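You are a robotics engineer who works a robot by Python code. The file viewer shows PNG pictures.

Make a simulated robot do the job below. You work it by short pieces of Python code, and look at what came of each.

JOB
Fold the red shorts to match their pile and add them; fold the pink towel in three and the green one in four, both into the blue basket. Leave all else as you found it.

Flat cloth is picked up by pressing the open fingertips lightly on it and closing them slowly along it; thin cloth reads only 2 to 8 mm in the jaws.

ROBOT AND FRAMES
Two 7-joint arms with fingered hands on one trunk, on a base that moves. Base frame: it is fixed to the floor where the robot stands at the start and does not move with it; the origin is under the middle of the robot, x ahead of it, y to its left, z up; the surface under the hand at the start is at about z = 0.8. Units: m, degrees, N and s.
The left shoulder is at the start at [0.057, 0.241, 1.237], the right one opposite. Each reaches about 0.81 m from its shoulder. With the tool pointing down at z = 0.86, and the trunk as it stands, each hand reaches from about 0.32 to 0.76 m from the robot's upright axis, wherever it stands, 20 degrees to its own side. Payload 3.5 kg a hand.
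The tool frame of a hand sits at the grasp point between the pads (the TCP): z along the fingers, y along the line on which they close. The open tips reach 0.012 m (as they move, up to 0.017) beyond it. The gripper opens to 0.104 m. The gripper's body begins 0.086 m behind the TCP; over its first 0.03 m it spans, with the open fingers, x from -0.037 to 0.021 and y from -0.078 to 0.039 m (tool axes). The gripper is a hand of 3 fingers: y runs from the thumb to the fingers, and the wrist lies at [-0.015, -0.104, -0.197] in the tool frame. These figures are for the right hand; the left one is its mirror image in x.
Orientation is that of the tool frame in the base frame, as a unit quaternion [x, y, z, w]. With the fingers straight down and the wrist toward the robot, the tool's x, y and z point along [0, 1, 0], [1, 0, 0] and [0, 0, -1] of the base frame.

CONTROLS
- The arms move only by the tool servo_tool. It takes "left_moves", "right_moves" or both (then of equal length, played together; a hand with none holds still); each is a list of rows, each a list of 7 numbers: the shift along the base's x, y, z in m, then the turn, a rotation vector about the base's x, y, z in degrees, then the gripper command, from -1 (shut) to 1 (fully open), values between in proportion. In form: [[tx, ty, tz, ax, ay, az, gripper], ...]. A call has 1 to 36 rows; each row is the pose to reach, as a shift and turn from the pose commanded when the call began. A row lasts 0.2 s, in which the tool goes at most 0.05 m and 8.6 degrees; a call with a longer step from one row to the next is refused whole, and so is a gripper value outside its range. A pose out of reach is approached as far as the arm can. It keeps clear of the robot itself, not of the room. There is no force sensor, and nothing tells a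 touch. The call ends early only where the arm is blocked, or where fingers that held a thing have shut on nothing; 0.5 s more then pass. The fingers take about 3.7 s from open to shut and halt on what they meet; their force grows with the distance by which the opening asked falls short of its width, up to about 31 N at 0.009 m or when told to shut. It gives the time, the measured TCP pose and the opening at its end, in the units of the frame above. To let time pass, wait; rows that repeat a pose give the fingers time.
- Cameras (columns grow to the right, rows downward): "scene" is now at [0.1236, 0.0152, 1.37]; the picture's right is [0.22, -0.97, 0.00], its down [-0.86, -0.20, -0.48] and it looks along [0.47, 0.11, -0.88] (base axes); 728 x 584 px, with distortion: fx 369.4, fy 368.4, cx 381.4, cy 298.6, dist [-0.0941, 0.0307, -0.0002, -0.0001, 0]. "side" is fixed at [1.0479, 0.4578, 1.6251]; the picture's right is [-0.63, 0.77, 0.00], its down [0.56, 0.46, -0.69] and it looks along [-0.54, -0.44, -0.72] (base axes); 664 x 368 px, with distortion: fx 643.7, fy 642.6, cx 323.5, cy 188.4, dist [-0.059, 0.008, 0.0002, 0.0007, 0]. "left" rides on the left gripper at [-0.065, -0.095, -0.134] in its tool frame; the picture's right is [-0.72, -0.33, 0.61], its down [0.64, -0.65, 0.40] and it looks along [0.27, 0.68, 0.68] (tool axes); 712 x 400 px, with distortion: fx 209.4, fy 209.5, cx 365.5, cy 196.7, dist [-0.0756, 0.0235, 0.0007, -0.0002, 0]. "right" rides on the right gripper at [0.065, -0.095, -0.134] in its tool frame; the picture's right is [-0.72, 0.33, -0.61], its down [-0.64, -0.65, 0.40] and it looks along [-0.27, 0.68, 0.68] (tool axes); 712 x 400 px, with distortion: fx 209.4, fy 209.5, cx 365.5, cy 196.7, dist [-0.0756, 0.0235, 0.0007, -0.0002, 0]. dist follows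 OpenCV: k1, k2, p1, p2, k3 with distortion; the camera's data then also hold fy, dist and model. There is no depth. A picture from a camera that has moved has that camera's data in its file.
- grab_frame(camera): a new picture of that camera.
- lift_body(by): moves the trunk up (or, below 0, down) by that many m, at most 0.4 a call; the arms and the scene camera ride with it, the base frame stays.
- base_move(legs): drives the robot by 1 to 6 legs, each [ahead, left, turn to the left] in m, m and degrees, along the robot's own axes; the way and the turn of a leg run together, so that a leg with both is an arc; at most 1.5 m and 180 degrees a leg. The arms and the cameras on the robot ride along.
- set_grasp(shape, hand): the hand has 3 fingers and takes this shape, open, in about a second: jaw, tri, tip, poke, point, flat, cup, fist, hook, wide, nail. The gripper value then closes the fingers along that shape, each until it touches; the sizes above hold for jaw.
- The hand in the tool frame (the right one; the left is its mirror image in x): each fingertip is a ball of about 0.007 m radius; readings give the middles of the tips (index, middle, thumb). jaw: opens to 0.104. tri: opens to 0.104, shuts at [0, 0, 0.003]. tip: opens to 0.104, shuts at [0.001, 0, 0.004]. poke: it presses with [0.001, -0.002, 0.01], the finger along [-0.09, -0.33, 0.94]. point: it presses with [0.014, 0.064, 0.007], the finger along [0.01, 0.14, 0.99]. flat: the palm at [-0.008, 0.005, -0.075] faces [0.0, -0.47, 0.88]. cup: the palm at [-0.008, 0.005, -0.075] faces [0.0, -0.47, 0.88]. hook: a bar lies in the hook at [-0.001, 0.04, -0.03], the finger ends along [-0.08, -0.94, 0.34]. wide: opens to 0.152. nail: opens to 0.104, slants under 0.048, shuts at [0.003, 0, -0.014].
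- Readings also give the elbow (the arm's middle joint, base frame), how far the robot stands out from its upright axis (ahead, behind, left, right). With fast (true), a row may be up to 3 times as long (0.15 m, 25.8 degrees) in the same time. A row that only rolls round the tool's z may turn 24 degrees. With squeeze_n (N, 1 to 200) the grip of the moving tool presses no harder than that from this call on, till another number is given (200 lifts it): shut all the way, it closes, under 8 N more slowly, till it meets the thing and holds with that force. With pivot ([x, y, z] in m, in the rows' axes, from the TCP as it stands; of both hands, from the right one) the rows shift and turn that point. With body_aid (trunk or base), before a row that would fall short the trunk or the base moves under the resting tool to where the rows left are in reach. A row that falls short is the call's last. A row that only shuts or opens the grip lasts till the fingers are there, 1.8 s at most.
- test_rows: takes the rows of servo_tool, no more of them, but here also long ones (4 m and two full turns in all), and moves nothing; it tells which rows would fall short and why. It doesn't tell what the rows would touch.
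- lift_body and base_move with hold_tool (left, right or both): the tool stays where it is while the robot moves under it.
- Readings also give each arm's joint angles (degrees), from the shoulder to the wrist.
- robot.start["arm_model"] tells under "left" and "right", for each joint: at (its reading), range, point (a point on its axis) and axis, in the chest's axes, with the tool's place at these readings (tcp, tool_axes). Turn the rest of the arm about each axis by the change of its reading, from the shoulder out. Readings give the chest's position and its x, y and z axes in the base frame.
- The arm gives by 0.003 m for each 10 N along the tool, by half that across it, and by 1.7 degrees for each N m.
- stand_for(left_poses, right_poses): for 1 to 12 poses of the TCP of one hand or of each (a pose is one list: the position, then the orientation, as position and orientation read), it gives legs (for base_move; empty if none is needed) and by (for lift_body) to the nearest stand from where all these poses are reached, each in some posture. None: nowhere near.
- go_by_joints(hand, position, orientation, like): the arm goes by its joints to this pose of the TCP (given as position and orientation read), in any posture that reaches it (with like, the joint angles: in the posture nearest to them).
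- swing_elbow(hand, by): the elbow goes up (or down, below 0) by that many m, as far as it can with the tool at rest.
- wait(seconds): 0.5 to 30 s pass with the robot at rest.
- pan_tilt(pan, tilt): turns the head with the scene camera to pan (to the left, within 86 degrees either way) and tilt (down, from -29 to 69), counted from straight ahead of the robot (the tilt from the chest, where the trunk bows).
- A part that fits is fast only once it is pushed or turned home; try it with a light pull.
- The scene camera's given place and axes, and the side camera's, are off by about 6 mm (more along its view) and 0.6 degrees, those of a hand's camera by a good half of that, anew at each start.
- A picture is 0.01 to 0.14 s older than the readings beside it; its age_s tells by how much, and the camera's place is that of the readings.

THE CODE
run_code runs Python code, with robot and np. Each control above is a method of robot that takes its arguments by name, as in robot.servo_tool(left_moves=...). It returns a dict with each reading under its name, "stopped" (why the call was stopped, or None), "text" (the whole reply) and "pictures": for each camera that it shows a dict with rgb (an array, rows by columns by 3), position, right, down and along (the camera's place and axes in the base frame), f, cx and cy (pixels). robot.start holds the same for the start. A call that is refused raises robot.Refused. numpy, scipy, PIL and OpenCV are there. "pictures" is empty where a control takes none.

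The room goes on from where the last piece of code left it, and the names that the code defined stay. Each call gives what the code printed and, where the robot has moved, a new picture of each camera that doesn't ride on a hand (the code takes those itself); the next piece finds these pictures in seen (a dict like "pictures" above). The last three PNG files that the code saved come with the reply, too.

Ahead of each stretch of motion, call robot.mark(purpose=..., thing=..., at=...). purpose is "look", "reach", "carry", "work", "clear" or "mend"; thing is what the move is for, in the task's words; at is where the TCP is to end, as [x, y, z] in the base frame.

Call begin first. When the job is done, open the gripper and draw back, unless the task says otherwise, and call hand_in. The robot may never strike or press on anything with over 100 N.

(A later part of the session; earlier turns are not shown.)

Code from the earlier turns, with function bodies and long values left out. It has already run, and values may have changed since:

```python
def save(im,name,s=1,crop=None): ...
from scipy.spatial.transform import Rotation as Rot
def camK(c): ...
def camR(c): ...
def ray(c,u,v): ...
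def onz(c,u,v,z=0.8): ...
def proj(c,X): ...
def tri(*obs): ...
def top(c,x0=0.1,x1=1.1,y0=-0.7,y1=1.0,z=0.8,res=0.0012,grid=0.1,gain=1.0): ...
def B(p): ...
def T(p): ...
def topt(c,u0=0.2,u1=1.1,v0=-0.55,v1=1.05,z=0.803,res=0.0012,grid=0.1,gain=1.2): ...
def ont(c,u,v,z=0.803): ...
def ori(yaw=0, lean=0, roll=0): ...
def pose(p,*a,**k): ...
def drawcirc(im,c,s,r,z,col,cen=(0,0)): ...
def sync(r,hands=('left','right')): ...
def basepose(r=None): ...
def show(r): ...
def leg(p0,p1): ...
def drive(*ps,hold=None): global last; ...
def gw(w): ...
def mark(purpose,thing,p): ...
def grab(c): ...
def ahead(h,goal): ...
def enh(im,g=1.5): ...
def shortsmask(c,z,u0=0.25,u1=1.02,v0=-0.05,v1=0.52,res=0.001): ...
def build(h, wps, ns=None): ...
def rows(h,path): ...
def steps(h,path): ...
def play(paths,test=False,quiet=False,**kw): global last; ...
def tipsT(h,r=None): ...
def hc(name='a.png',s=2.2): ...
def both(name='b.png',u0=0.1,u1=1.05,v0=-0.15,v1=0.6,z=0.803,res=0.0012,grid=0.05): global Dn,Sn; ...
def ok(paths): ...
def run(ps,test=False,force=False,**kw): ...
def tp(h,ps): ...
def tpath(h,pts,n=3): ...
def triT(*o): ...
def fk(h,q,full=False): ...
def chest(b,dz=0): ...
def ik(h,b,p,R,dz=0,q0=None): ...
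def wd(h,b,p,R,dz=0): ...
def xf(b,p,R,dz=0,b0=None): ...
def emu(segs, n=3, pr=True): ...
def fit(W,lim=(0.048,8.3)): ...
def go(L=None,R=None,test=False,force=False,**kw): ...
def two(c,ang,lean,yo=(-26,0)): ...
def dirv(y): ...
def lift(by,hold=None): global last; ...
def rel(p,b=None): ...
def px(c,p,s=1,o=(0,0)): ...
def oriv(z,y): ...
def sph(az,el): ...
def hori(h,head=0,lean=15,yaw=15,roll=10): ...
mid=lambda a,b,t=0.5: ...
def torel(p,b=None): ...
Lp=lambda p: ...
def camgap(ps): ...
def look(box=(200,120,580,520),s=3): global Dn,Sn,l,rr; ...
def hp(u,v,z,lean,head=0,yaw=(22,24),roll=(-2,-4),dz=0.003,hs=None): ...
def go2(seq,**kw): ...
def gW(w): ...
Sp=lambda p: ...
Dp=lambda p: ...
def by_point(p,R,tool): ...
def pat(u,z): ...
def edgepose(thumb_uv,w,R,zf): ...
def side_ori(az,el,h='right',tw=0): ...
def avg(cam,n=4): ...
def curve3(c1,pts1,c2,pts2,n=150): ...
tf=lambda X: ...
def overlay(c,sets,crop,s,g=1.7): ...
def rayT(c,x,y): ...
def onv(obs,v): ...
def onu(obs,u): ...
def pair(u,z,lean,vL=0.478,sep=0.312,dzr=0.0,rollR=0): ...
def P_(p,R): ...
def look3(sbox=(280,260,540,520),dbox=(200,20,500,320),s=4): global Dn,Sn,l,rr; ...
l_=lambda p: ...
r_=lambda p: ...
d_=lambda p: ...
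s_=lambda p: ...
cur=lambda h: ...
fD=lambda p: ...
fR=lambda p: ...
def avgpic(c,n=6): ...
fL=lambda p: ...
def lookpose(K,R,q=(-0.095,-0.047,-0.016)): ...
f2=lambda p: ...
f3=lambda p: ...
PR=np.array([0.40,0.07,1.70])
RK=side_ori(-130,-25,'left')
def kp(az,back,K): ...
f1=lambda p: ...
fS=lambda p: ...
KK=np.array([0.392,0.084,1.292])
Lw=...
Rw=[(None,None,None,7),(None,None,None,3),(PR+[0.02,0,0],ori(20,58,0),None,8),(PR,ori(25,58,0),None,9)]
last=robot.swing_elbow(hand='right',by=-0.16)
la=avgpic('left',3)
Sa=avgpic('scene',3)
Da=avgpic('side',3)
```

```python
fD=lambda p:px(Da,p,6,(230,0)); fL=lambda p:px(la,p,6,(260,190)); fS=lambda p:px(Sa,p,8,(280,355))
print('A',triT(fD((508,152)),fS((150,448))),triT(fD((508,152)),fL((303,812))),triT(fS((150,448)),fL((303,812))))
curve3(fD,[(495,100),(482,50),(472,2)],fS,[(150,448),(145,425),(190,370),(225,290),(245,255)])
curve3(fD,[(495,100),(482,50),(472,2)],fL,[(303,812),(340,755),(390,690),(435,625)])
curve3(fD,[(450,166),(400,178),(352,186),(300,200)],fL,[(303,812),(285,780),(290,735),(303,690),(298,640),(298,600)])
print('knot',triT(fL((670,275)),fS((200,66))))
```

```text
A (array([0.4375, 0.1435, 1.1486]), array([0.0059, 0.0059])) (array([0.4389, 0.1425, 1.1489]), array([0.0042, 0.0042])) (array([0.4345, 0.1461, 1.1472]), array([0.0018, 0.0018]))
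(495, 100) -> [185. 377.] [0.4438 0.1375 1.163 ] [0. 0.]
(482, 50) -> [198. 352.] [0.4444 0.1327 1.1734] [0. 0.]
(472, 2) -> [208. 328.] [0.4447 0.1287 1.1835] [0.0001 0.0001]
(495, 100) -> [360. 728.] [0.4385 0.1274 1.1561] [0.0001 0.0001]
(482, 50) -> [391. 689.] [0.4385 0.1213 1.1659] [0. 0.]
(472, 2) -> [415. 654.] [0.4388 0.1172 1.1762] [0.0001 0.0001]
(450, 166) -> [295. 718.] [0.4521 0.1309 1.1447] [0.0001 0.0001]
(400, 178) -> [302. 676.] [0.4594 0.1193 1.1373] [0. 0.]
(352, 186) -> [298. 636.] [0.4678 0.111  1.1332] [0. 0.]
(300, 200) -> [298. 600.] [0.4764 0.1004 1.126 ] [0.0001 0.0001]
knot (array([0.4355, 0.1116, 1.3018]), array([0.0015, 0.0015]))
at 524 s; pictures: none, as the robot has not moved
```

```python
RAa=side_ori(-54,-22,'left'); zA=T(RAa.apply([0,0,1])); yA=T(RAa.apply([0,1,0]))
pAa=np.array([0.451,0.121,1.158])+0.003*yA; preA=pAa-0.055*zA
mark('reach','pink towel',pAa)
W=[((0.43,0.195,1.27),side_ori(-95,-24,'left'),gw(0.06),6),(preA-0.015*zA,RAa,gw(0.026),6),(preA,RAa,gw(0.026),2)]
if go(L=W+[(pAa,RAa,None,4)],test=True):
    r=go(L=W,squeeze_n=200)
    la=avgpic('left',3); Sa=avgpic('scene',3); Da=avgpic('side',3)
    save(enh(la['rgb'],1.2),'b.png',2)
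    save(enh(Sa['rgb'],1.4),'c.png',6,(220,350,390,510))
    save(enh(Da['rgb'],1.3),'a.png',6,(240,0,420,120))
```

```text
{'left': (np.float64(0.0185), np.float64(6.84))} every row is in reach
t 527.7 stopped None base [-0.059 -0.022 -0.1  ] chest [-0.058 -0.021  1.648]
  left [0.4223 0.1648 1.1783] w 0.0251 q [-1.7, 19.0, -19.0, 77.3, -6.0, 2.4, 100.5] elb [-0.02  0.31  1.36]
  right [0.4006 0.0696 1.6996] w 0.0008 q [57.1, -4.3, -48.1, 120.7, -10.4, -79.8, 38.2] elb [ 0.22 -0.22  1.5 ]
at 528 s; pictures: scene, side, b.png, c.png, a.png
```

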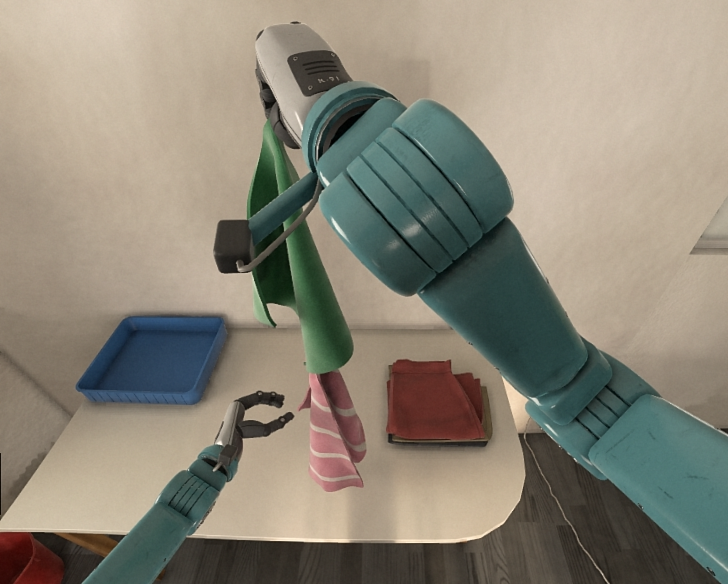

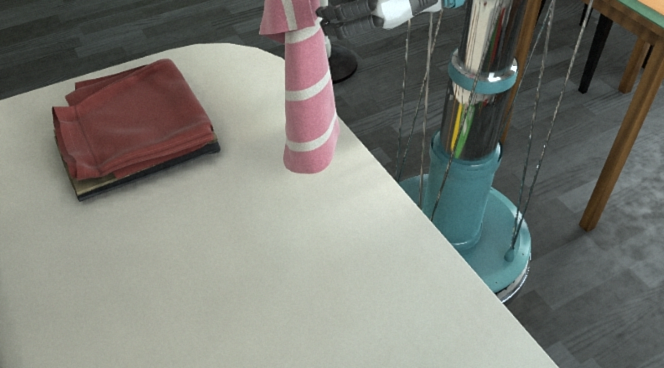

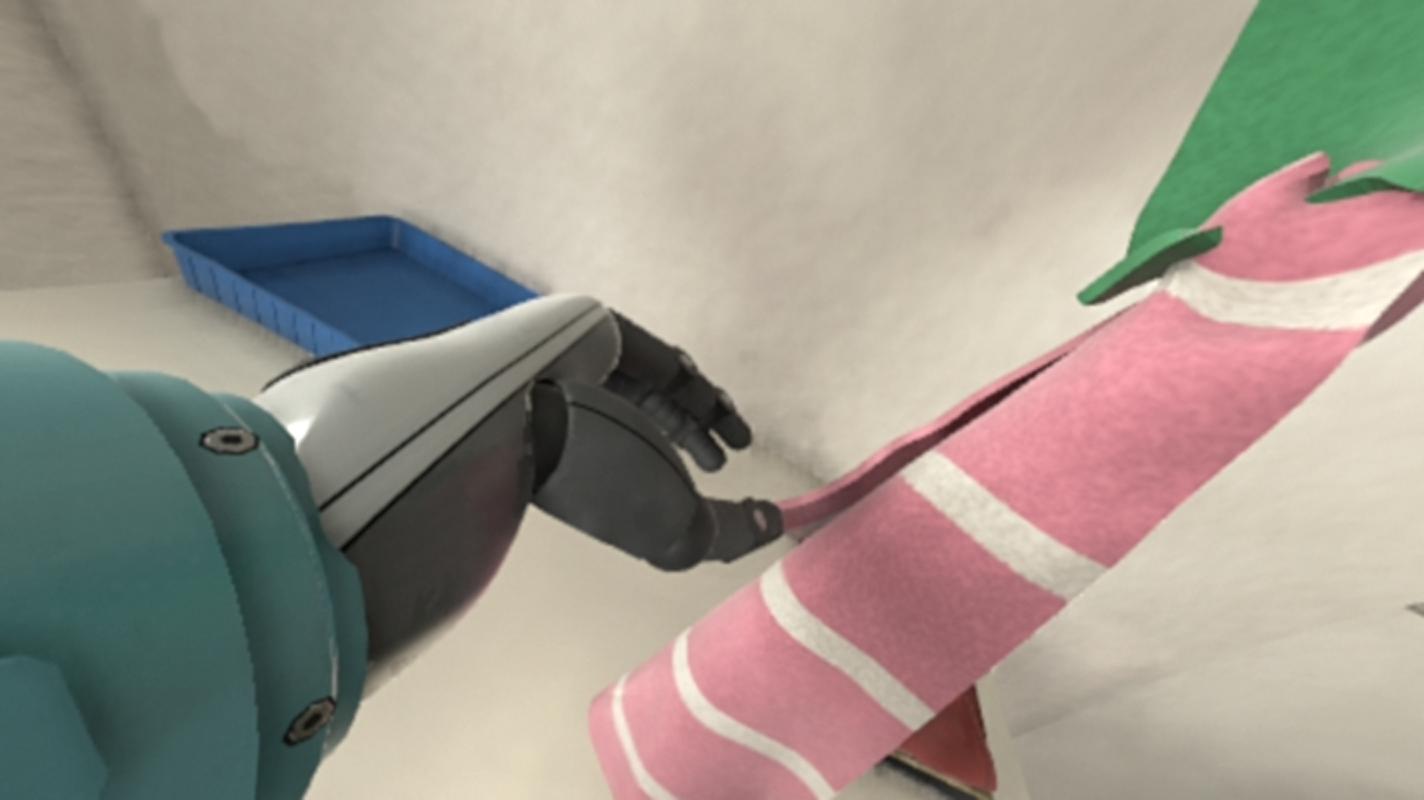

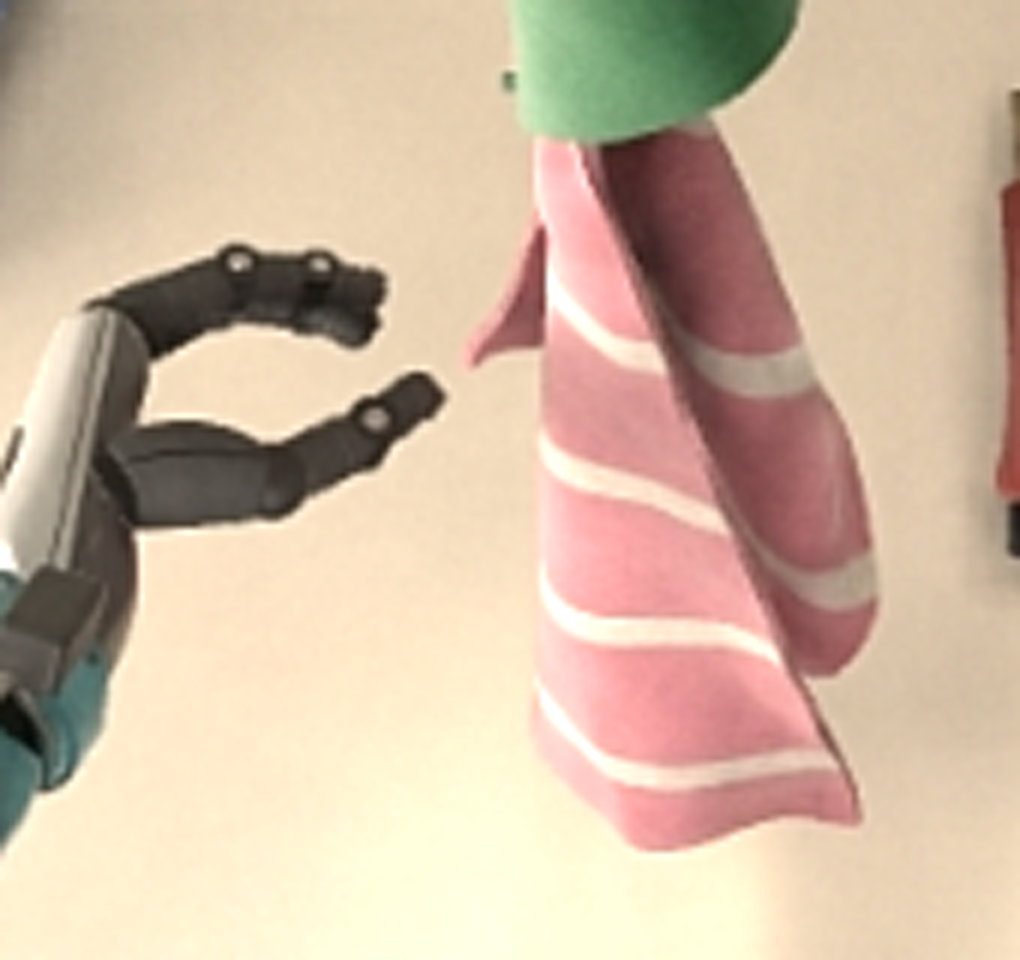

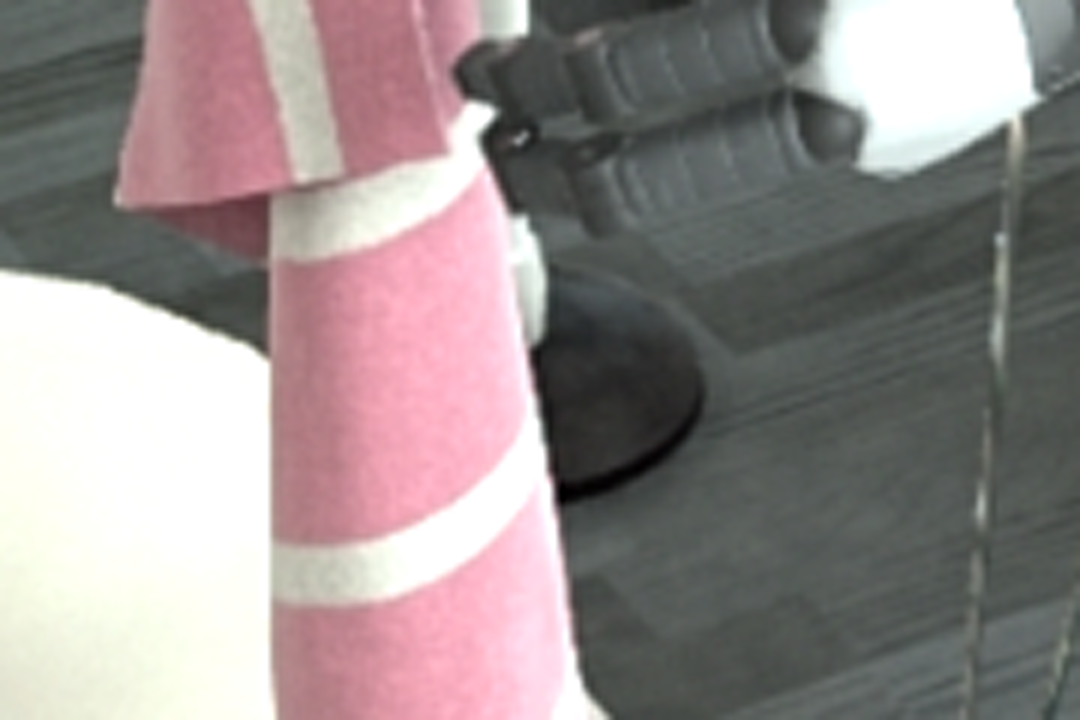

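```python
fD=lambda p:px(Da,p,6,(240,0)); fL=lambda p:px(la,p,2); fS=lambda p:px(Sa,p,6,(220,350))
tp_=tipsT('left'); print(tp_)
print('index',triT(fS((368,288)),fD((485,70))),triT(fS((368,288)),fL((735,432))))
print('thumb',triT(fS((418,397)),fL((760,520))))
Aa=triT(fS((470,365)),fD((447,152)))[0]; print(Aa)
pts=curve3(fS,[(480,330),(505,300),(520,265),(540,228)],fL,[(780,505),(830,483),(880,452),(950,410),(1010,372)])
Rm=T(RAa.apply(np.eye(3)))
for p in [Aa]+list(pts): print((Rm@(p-T(np.array(last['left_position'])))).round(4))
```

```text
[[0.44207028 0.17149383 1.18189167]
 [0.43817388 0.17644879 1.16588585]
 [0.406936   0.15042764 1.1776304 ]]
index (array([0.4433, 0.1725, 1.1863]), array([0.0061, 0.0061])) (array([0.4377, 0.1753, 1.1856]), array([0.0005, 0.0005]))
thumb (array([0.4005, 0.1533, 1.1821]), array([0.0001, 0.0001]))
[0.4378 0.144  1.1488]
(480, 330) -> [799. 497.] [0.4264 0.138  1.1799] [0. 0.]
(505, 300) -> [826. 485.] [0.433  0.1297 1.1875] [0. 0.]
(520, 265) -> [861. 464.] [0.4359 0.123  1.2035] [0. 0.]
(540, 228) -> [892. 445.] [0.4415 0.1157 1.2159] [0. 0.]
[0.0132 0.0163 0.0332]
[-0.0098 -0.0066  0.0244]
[-0.0213 -0.0066  0.0305]
[-0.038  -0.0121  0.0312]
[-0.053  -0.0142  0.0344]
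at 528 s; pictures: none, as the robot has not moved
```

```python
def intool(h,p,r=None):
    r=r or last
    return Rot.from_quat(r[h+'_orientation']).inv().apply(B(np.array(p))-np.array(r[h+'_position'])).round(4)
for p in [Aa,(0.4345,0.146,1.147),(0.4438,0.1375,1.163),(0.4444,0.1327,1.1734),(0.4521,0.1309,1.1447),(0.4594,0.1193,1.1373)]+list(pts): print(intool('left',p))
save(overlay(la,[([Aa,(0.4438,0.1375,1.163),(0.4444,0.1327,1.1734),(0.4447,0.1287,1.1835),(0.4521,0.1309,1.1447)],(255,255,0))],(330,190,480,310),7,1.2),'b.png')
```

```text
[0.0176 0.0004 0.0351]
[ 0.0206 -0.0011  0.0325]
[0.0011 0.0014 0.0379]
[-0.0101 -0.0009  0.0379]
[0.0142 0.0044 0.0543]
[0.0159 0.0035 0.0697]
[-0.0105 -0.0124  0.0217]
[-0.0216 -0.012   0.0287]
[-0.0391 -0.0136  0.0292]
[-0.054  -0.0134  0.0331]
at 528 s; pictures: b.png
```

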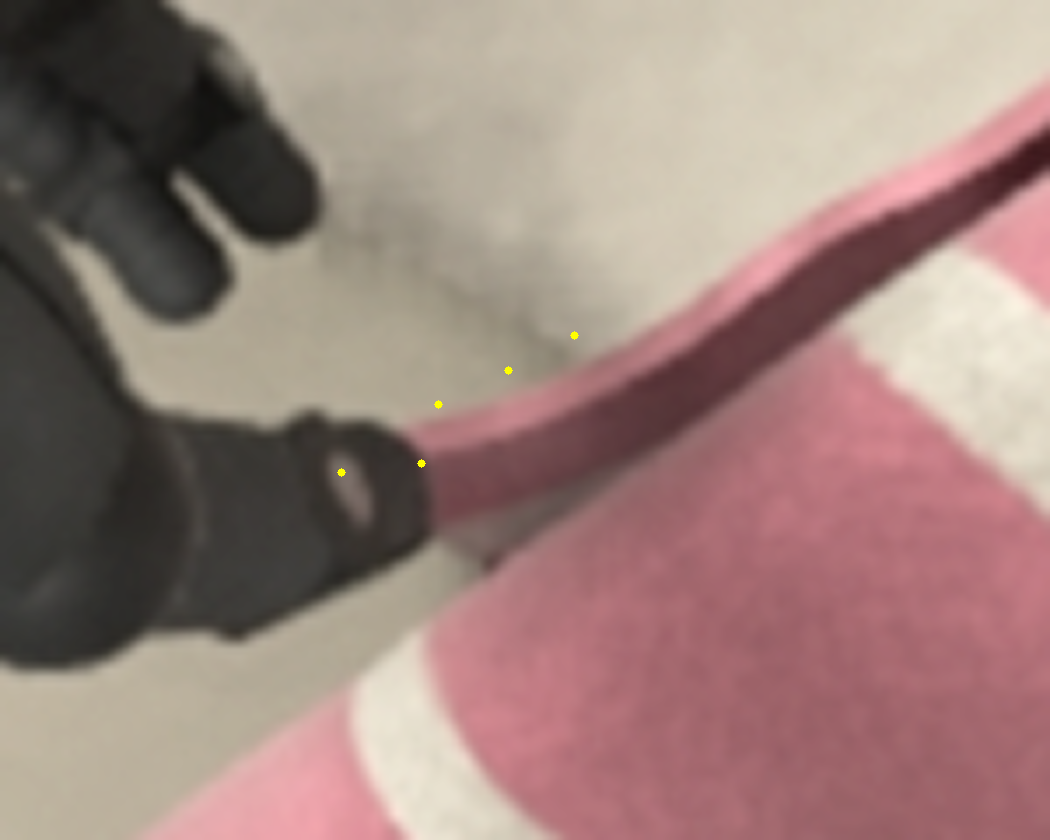

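```python
xA=T(RAa.apply([1,0,0]))
p1=preA-0.006*yA+0.012*zA; p2=preA-0.004*yA+0.057*zA-0.003*xA
r=go(L=[(p1,RAa,gw(0.029),2),(p2,RAa,None,4),(None,None,gw(0.004),5),(None,None,-1,1),(None,None,-1,1)])
la=avgpic('left',2); Sa=avgpic('scene',2)
save(enh(la['rgb'],1.2),'b.png',2)
save(enh(Sa['rgb'],1.4),'c.png',6,(220,350,390,510))
```

```text
t 532.0 stopped None base [-0.059 -0.022 -0.1  ] chest [-0.058 -0.021  1.648]
  left [0.4508 0.1191 1.1599] w 0.0 q [4.9, 9.7, -18.3, 65.5, -8.5, 5.1, 95.9] elb [0.01 0.26 1.35]
  right [0.4006 0.0698 1.6996] w 0.0008 q [57.1, -4.3, -48.1, 120.7, -10.4, -79.8, 38.2] elb [ 0.22 -0.22  1.5 ]
at 535 s; pictures: scene, side, b.png, c.png
```

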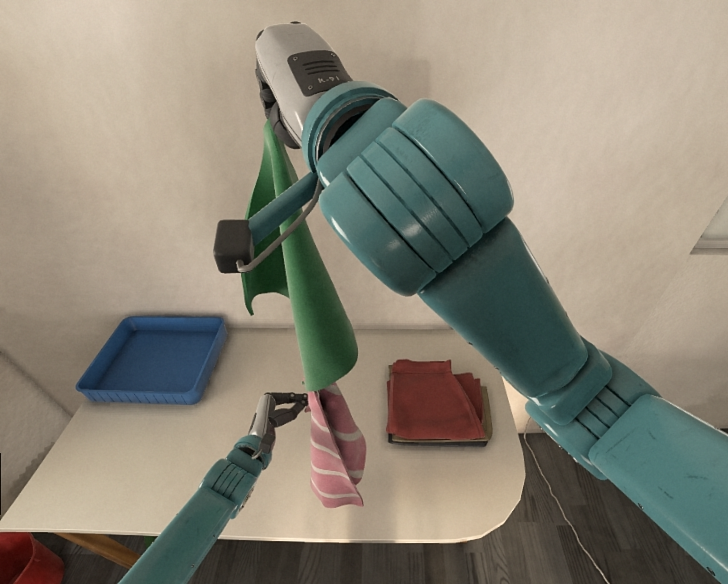

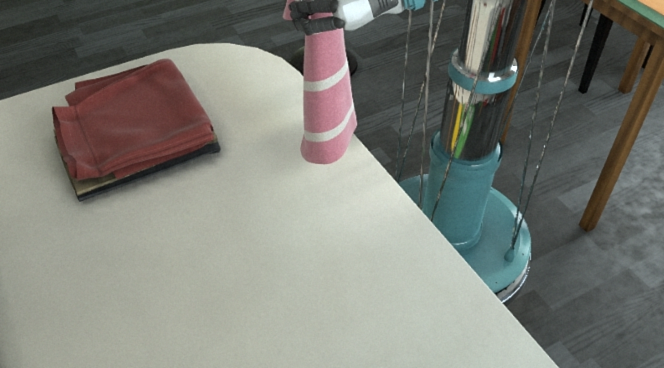

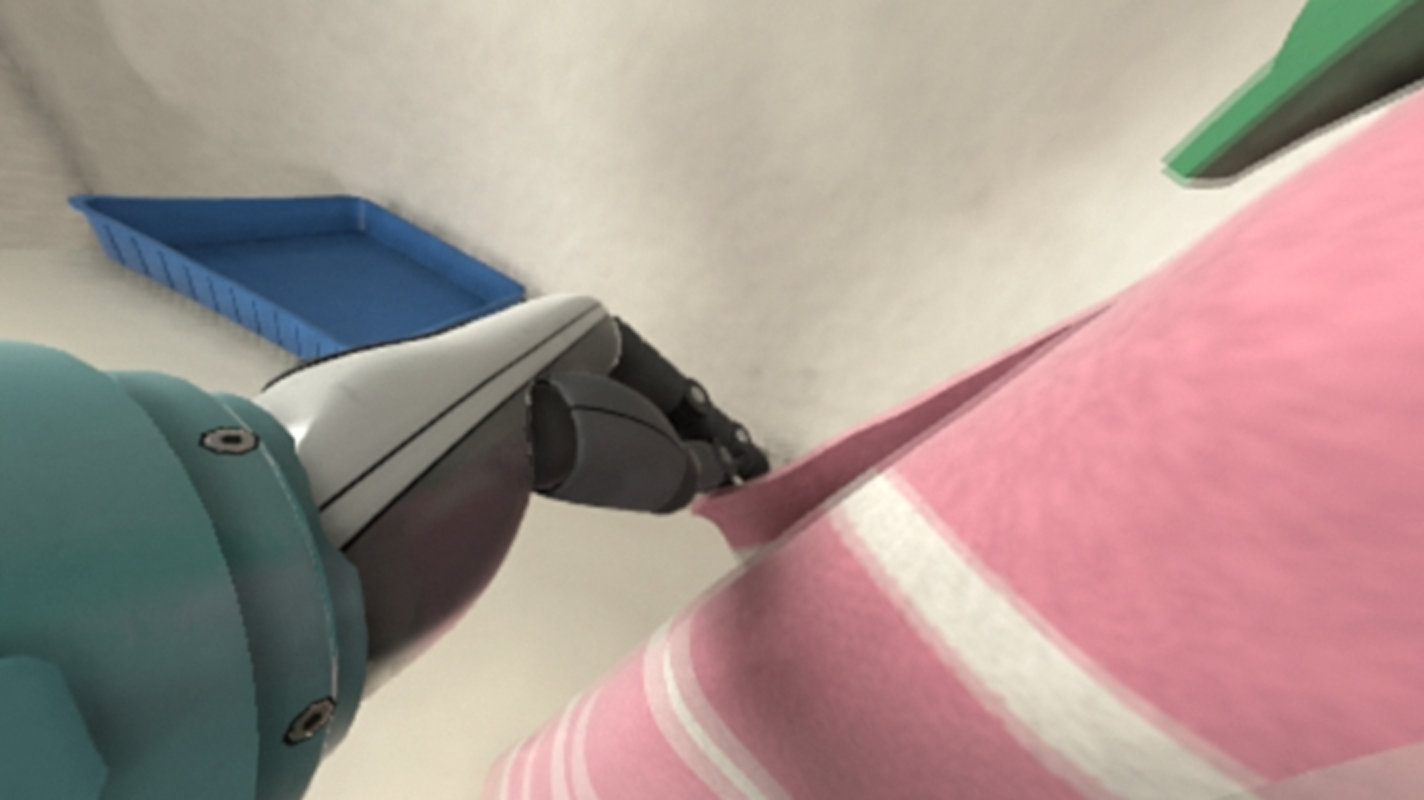

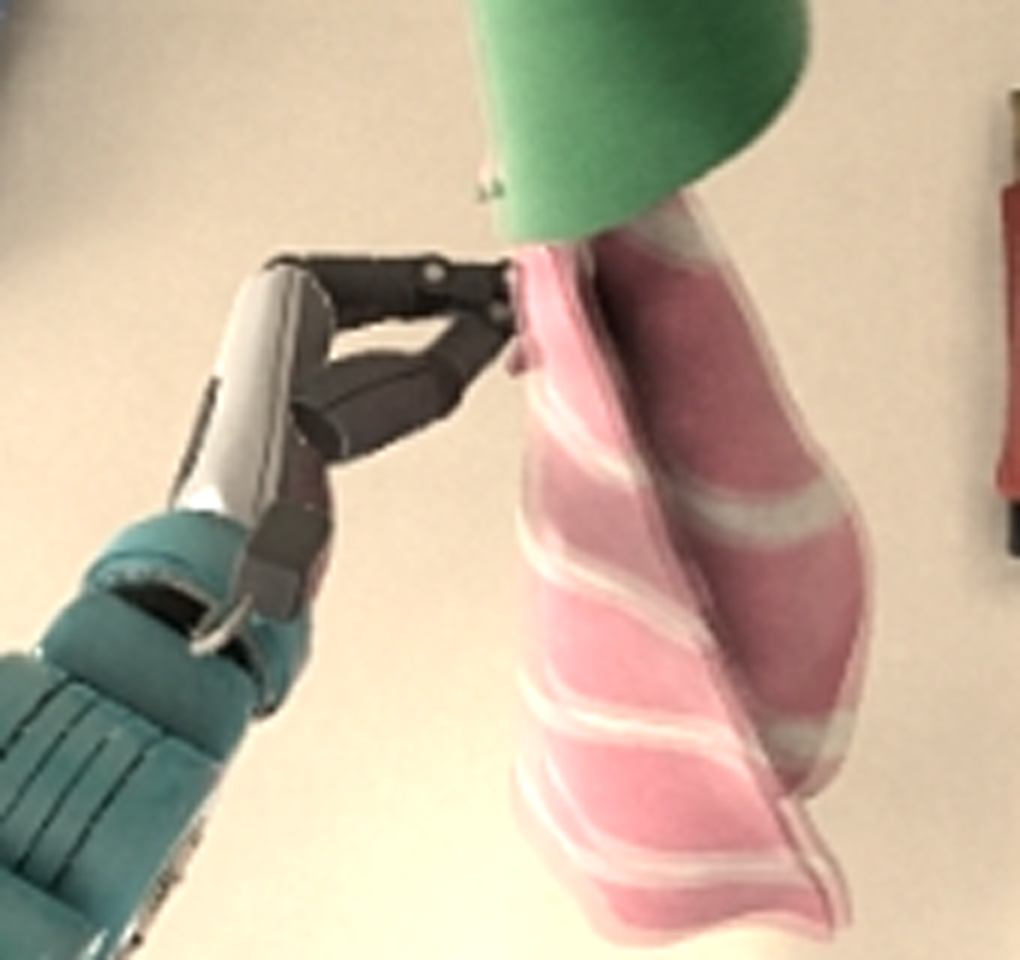

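```python
mark('mend','pink towel',preA)
pb=preA-0.018*yA-0.004*zA+0.006*xA
r=go(L=[(pb,RAa,gw(0.036),7)])
last=robot.wait(seconds=1.5)
la=grab('left'); Sa=grab('scene'); Da=grab('side')
save(enh(la['rgb'],1.2),'b.png',6,(320,180,500,320))
save(enh(Sa['rgb'],1.4),'c.png',8,(240,360,370,470))
save(enh(Da['rgb'],1.3),'a.png',8,(250,0,390,90))
```

```text
t 537.5 stopped None base [-0.059 -0.022 -0.1  ] chest [-0.058 -0.021  1.648]
  left [0.4044 0.1593 1.1744] w 0.0332 q [-5.1, 17.9, -17.6, 79.6, -5.5, 2.7, 97.9] elb [-0.04  0.3   1.36]
  right [0.4005 0.0698 1.6996] w 0.0008 q [57.1, -4.3, -48.1, 120.7, -10.4, -79.8, 38.2] elb [ 0.22 -0.22  1.5 ]
at 539 s; pictures: scene, side, b.png, c.png, a.png
```

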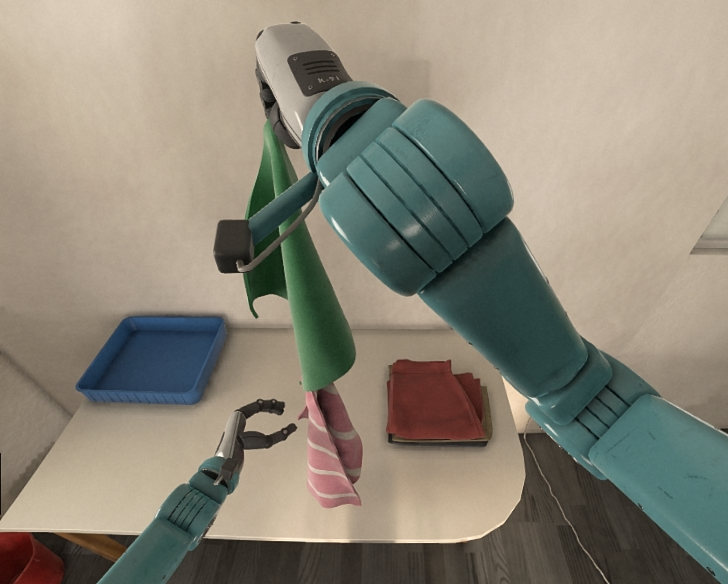

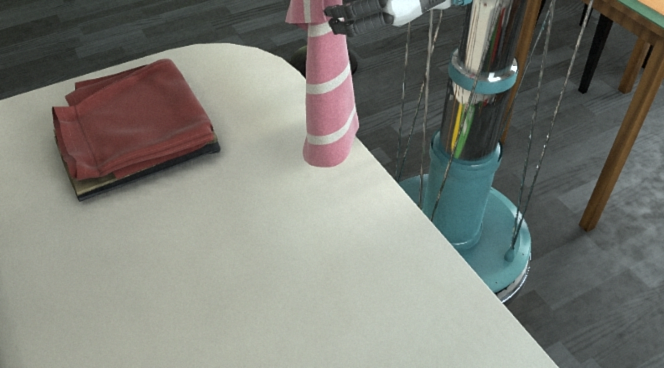

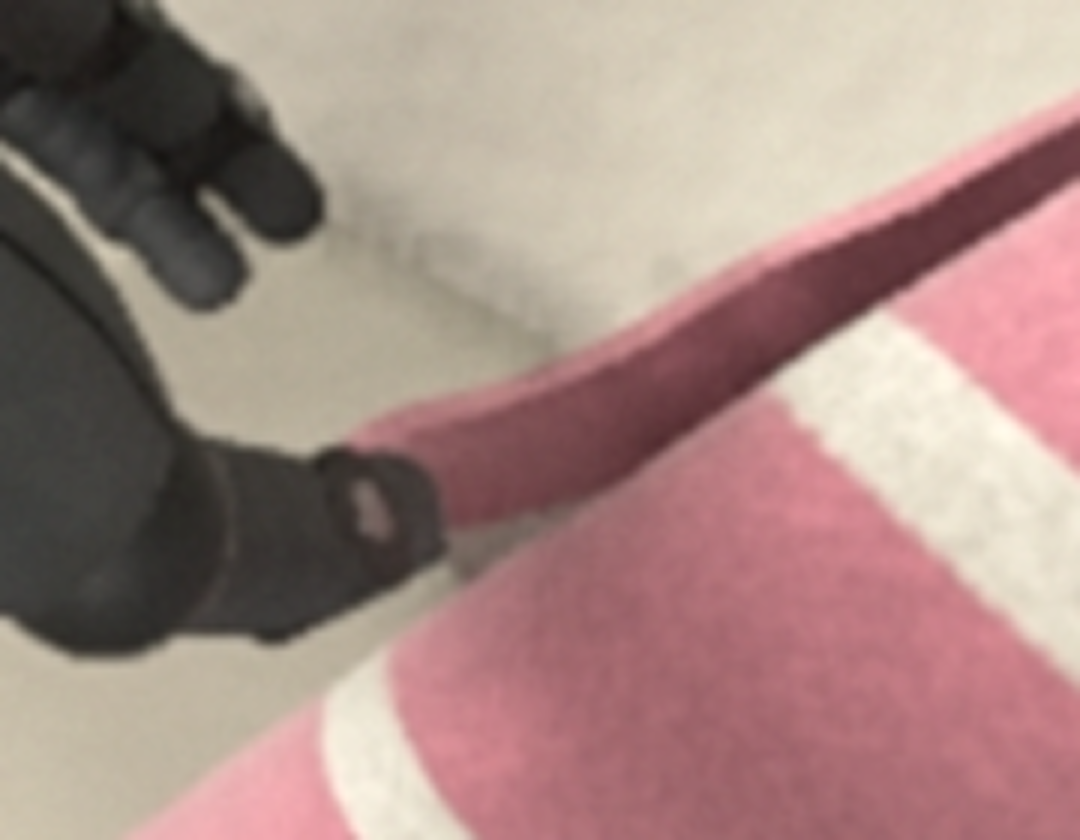

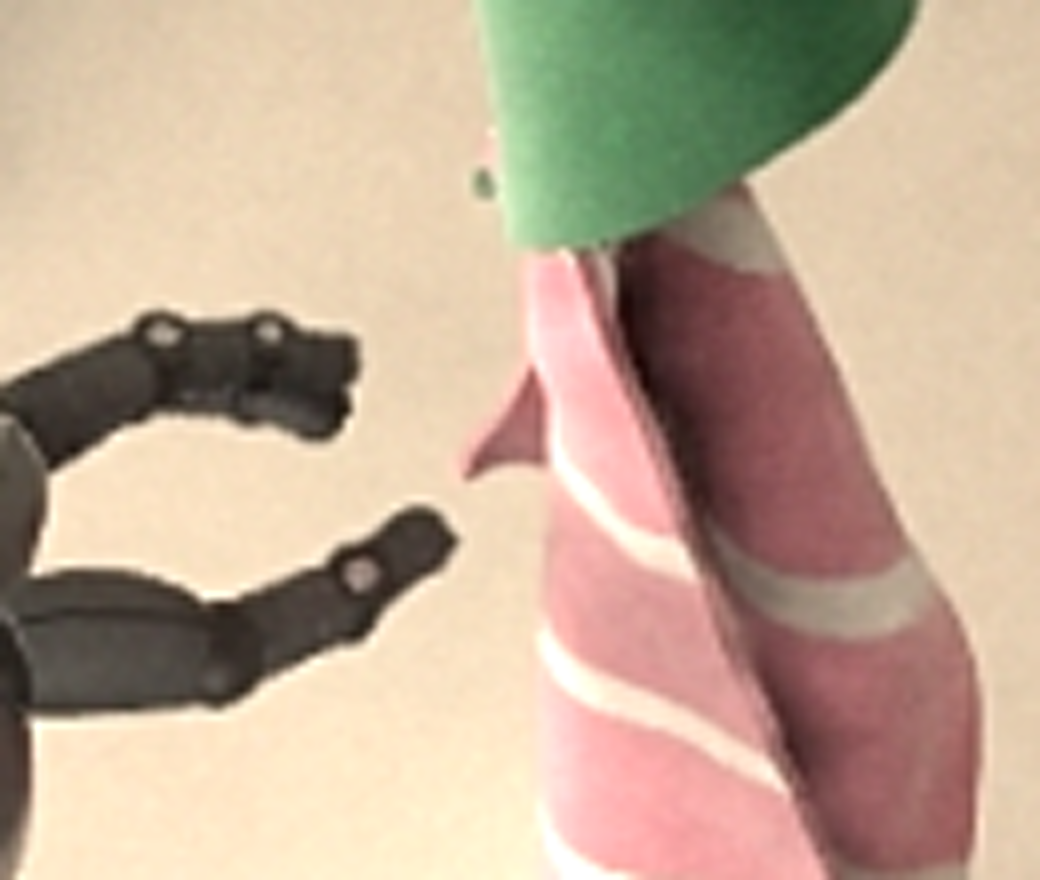

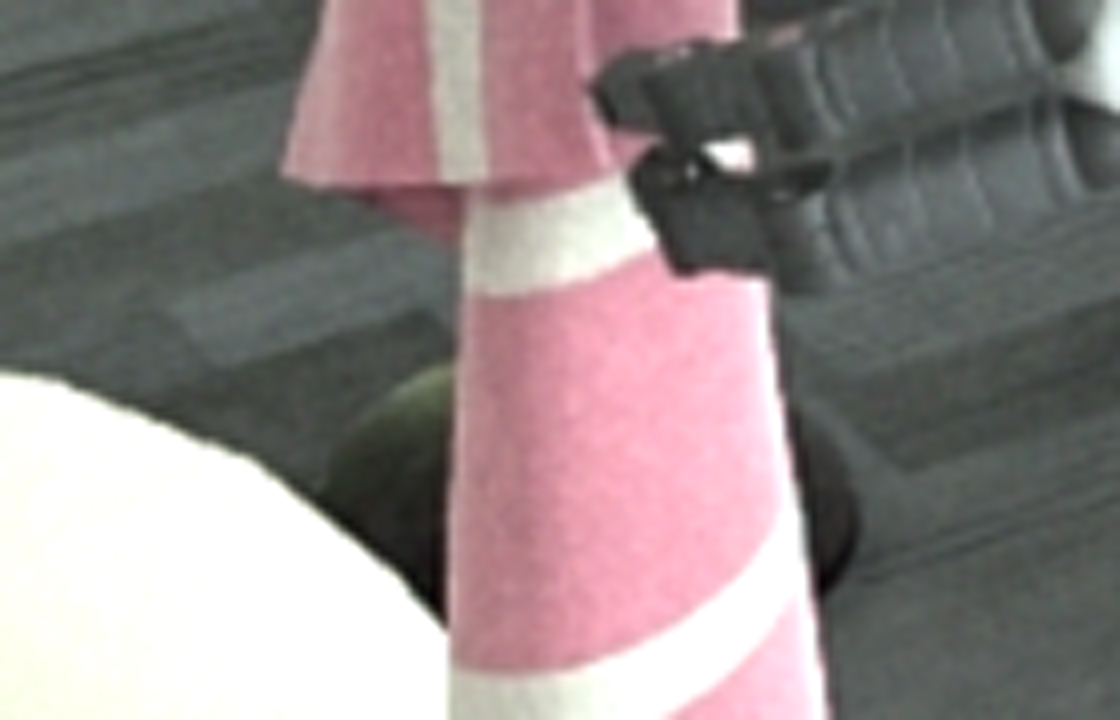

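```python
fD=lambda p:px(Da,p,8,(250,0)); fL=lambda p:px(la,p,6,(320,180)); fS=lambda p:px(Sa,p,8,(240,360))
for o in [(fD((610,170)),fS((466,477))),(fL((335,455)),fS((466,477))),(fL((335,455)),fD((610,170)))]:
    X,e=triT(*o); print(X,e,intool('left',X))
print('hem')
for X in curve3(fD,[(598,130),(588,70),(582,5)],fL,[(335,455),(400,418),(520,385),(640,330),(760,255)]): print(intool('left',X))
for X in curve3(fS,[(485,440),(510,405),(532,370)],fL,[(335,455),(400,418),(520,385),(640,330),(760,255)]): print(intool('left',X))
print('tips',last['left_fingertips'])
for nm,o in [('idx',(fD((622,92)),fL((280,195)))),('idx',(fS((332,358)),fL((280,195)))),('th',(fS((418,545)),fL((400,510))))]:
    X,e=triT(*o); print(nm,X,e,intool('left',X))
```

```text
[0.4182 0.1413 1.1483] [0.006 0.006] [0.0158 0.0007 0.0306]
[0.4105 0.1437 1.1533] [0.0006 0.0006] [ 0.0137 -0.0041  0.0227]
[0.4211 0.1393 1.1474] [0.0033 0.0033] [0.0154 0.0019 0.034 ]
hem
(598, 130) -> [406. 416.] [0.4235 0.1351 1.1565] [0.0001 0.0001]
(588, 70) -> [460. 401.] [0.4227 0.13   1.1652] [0.0001 0.0001]
(582, 5) -> [522. 384.] [0.4212 0.1249 1.1748] [0. 0.]
[0.0052 0.0013 0.035 ]
[-0.0043 -0.0023  0.0351]
[-0.0144 -0.0066  0.0346]
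(485, 440) -> [393. 422.] [0.4163 0.1385 1.1602] [0. 0.]
(510, 405) -> [547. 372.] [0.4102 0.1274 1.1868] [0. 0.]
(532, 370) -> [641. 329.] [0.4121 0.1206 1.1993] [0. 0.]
[ 0.0044 -0.0025  0.0272]
[-0.0223 -0.0141  0.0222]
[-0.0363 -0.0165  0.0236]
tips [[-0.0061, 0.0251, 0.0041], [0.0111, 0.0248, 0.0046], [0.0002, -0.0262, 0.0028]]
idx [0.4334 0.1675 1.1794] [0.0047 0.0047] [-0.0084  0.0283  0.0074]
idx [0.4239 0.1723 1.1826] [0.0014 0.0014] [-0.0078  0.0234 -0.0025]
th [0.375  0.1439 1.1842] [0.0001 0.0001] [-0.007  -0.0329 -0.0083]
at 539 s; pictures: none, as the robot has not moved
```

```python
pc=pb+0.003*yA+0.031*zA
r=go(L=[(pc,RAa,None,5)])
la=grab('left'); Sa=grab('scene'); Da=grab('side')
save(enh(la['rgb'],1.2),'b.png',6,(320,180,500,320))
save(enh(Sa['rgb'],1.4),'c.png',8,(240,360,370,470))
save(enh(Da['rgb'],1.3),'a.png',8,(250,0,390,90))
```

```text
t 540.3 stopped None base [-0.059 -0.022 -0.1  ] chest [-0.058 -0.021  1.648]
  left [0.424  0.1375 1.1632] w 0.0344 q [-0.6, 13.4, -18.1, 72.7, -6.5, 4.3, 96.0] elb [-0.01  0.28  1.35]
  right [0.4008 0.0696 1.6996] w 0.0008 q [57.1, -4.3, -48.1, 120.7, -10.4, -79.8, 38.2] elb [ 0.22 -0.22  1.5 ]
at 542 s; pictures: scene, side, b.png, c.png, a.png
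```

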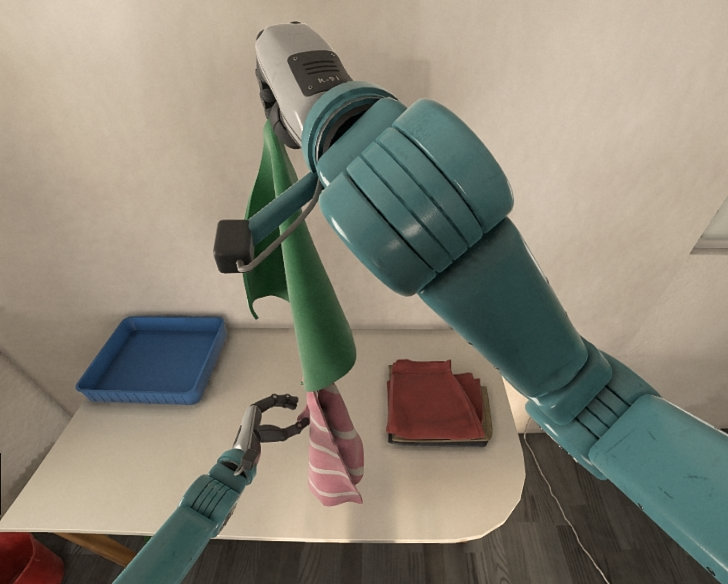

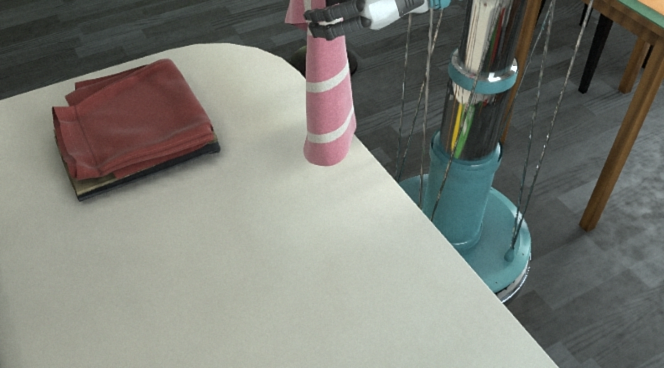

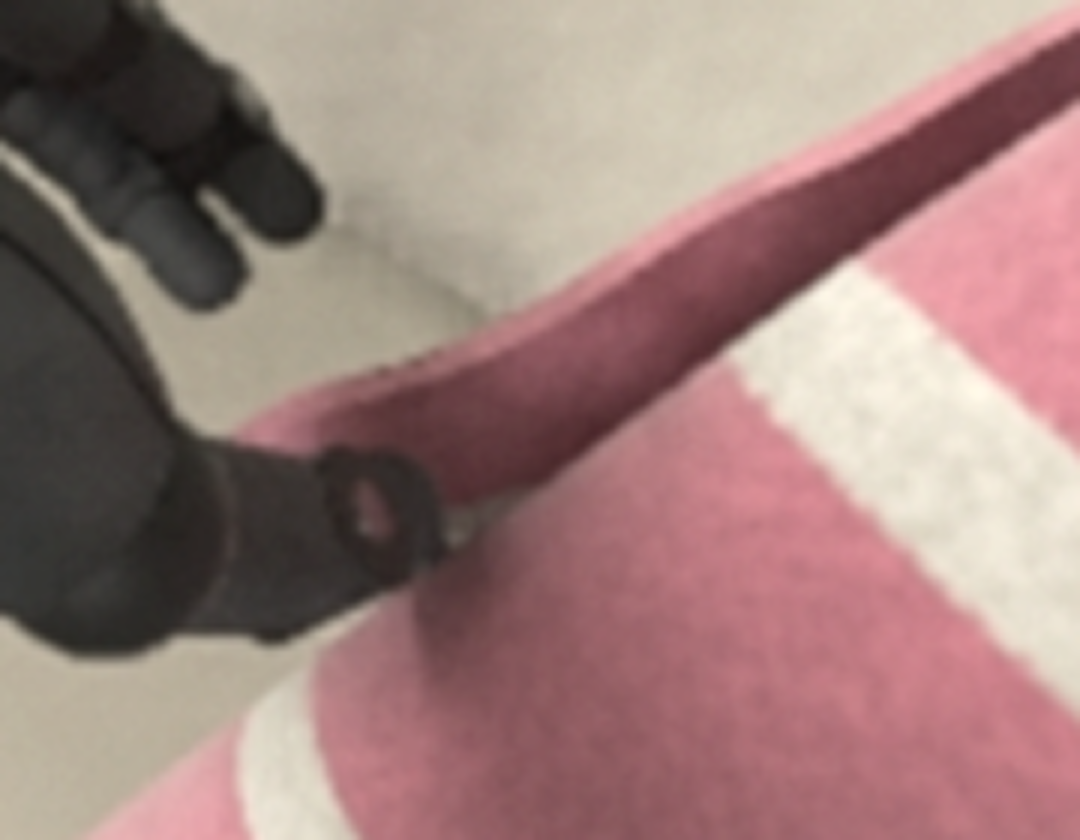

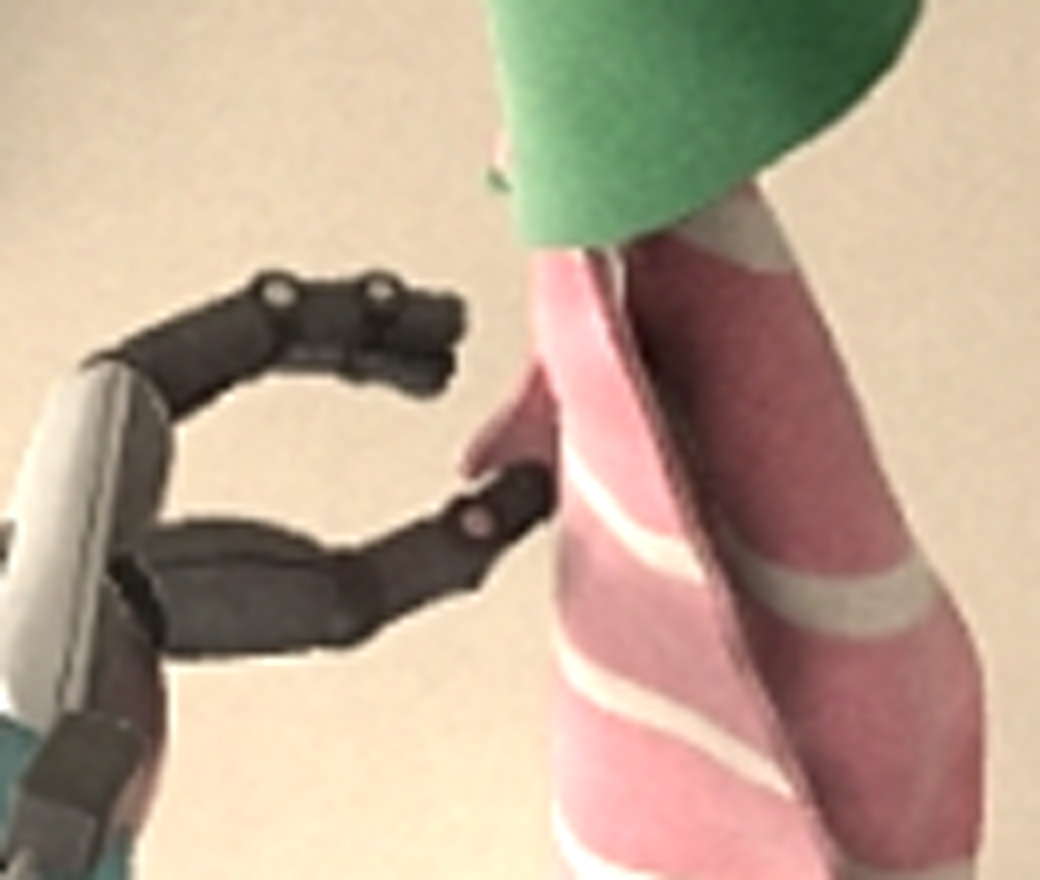

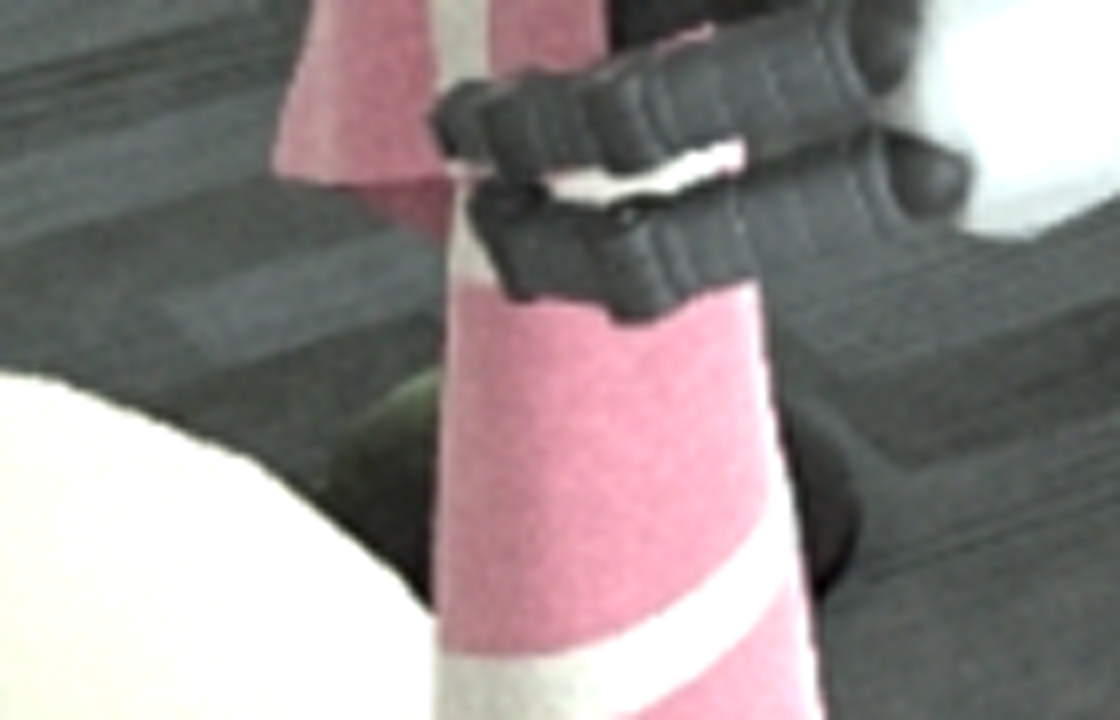

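```python
pd=pc+0.003*yA+0.019*zA
r=go(L=[(pd,RAa,None,3),(pd-0.008*yA,None,gw(0.004),5),(None,None,-1,1),(None,None,-1,1)])
la=grab('left'); Sa=grab('scene'); Da=grab('side')
save(enh(la['rgb'],1.2),'b.png',6,(320,180,500,320))
save(enh(Sa['rgb'],1.4),'c.png',8,(240,360,370,470))
```

```text
t 547.1 stopped None base [-0.059 -0.022 -0.1  ] chest [-0.058 -0.021  1.648]
  left [0.4301 0.1207 1.1556] w 0.0015 q [1.1, 10.0, -17.5, 68.8, -7.4, 5.4, 94.0] elb [-0.    0.26  1.35]
  right [0.4006 0.0698 1.6996] w 0.0008 q [57.1, -4.3, -48.1, 120.7, -10.4, -79.8, 38.2] elb [ 0.22 -0.22  1.5 ]
at 549 s; pictures: scene, side, b.png, c.png
```

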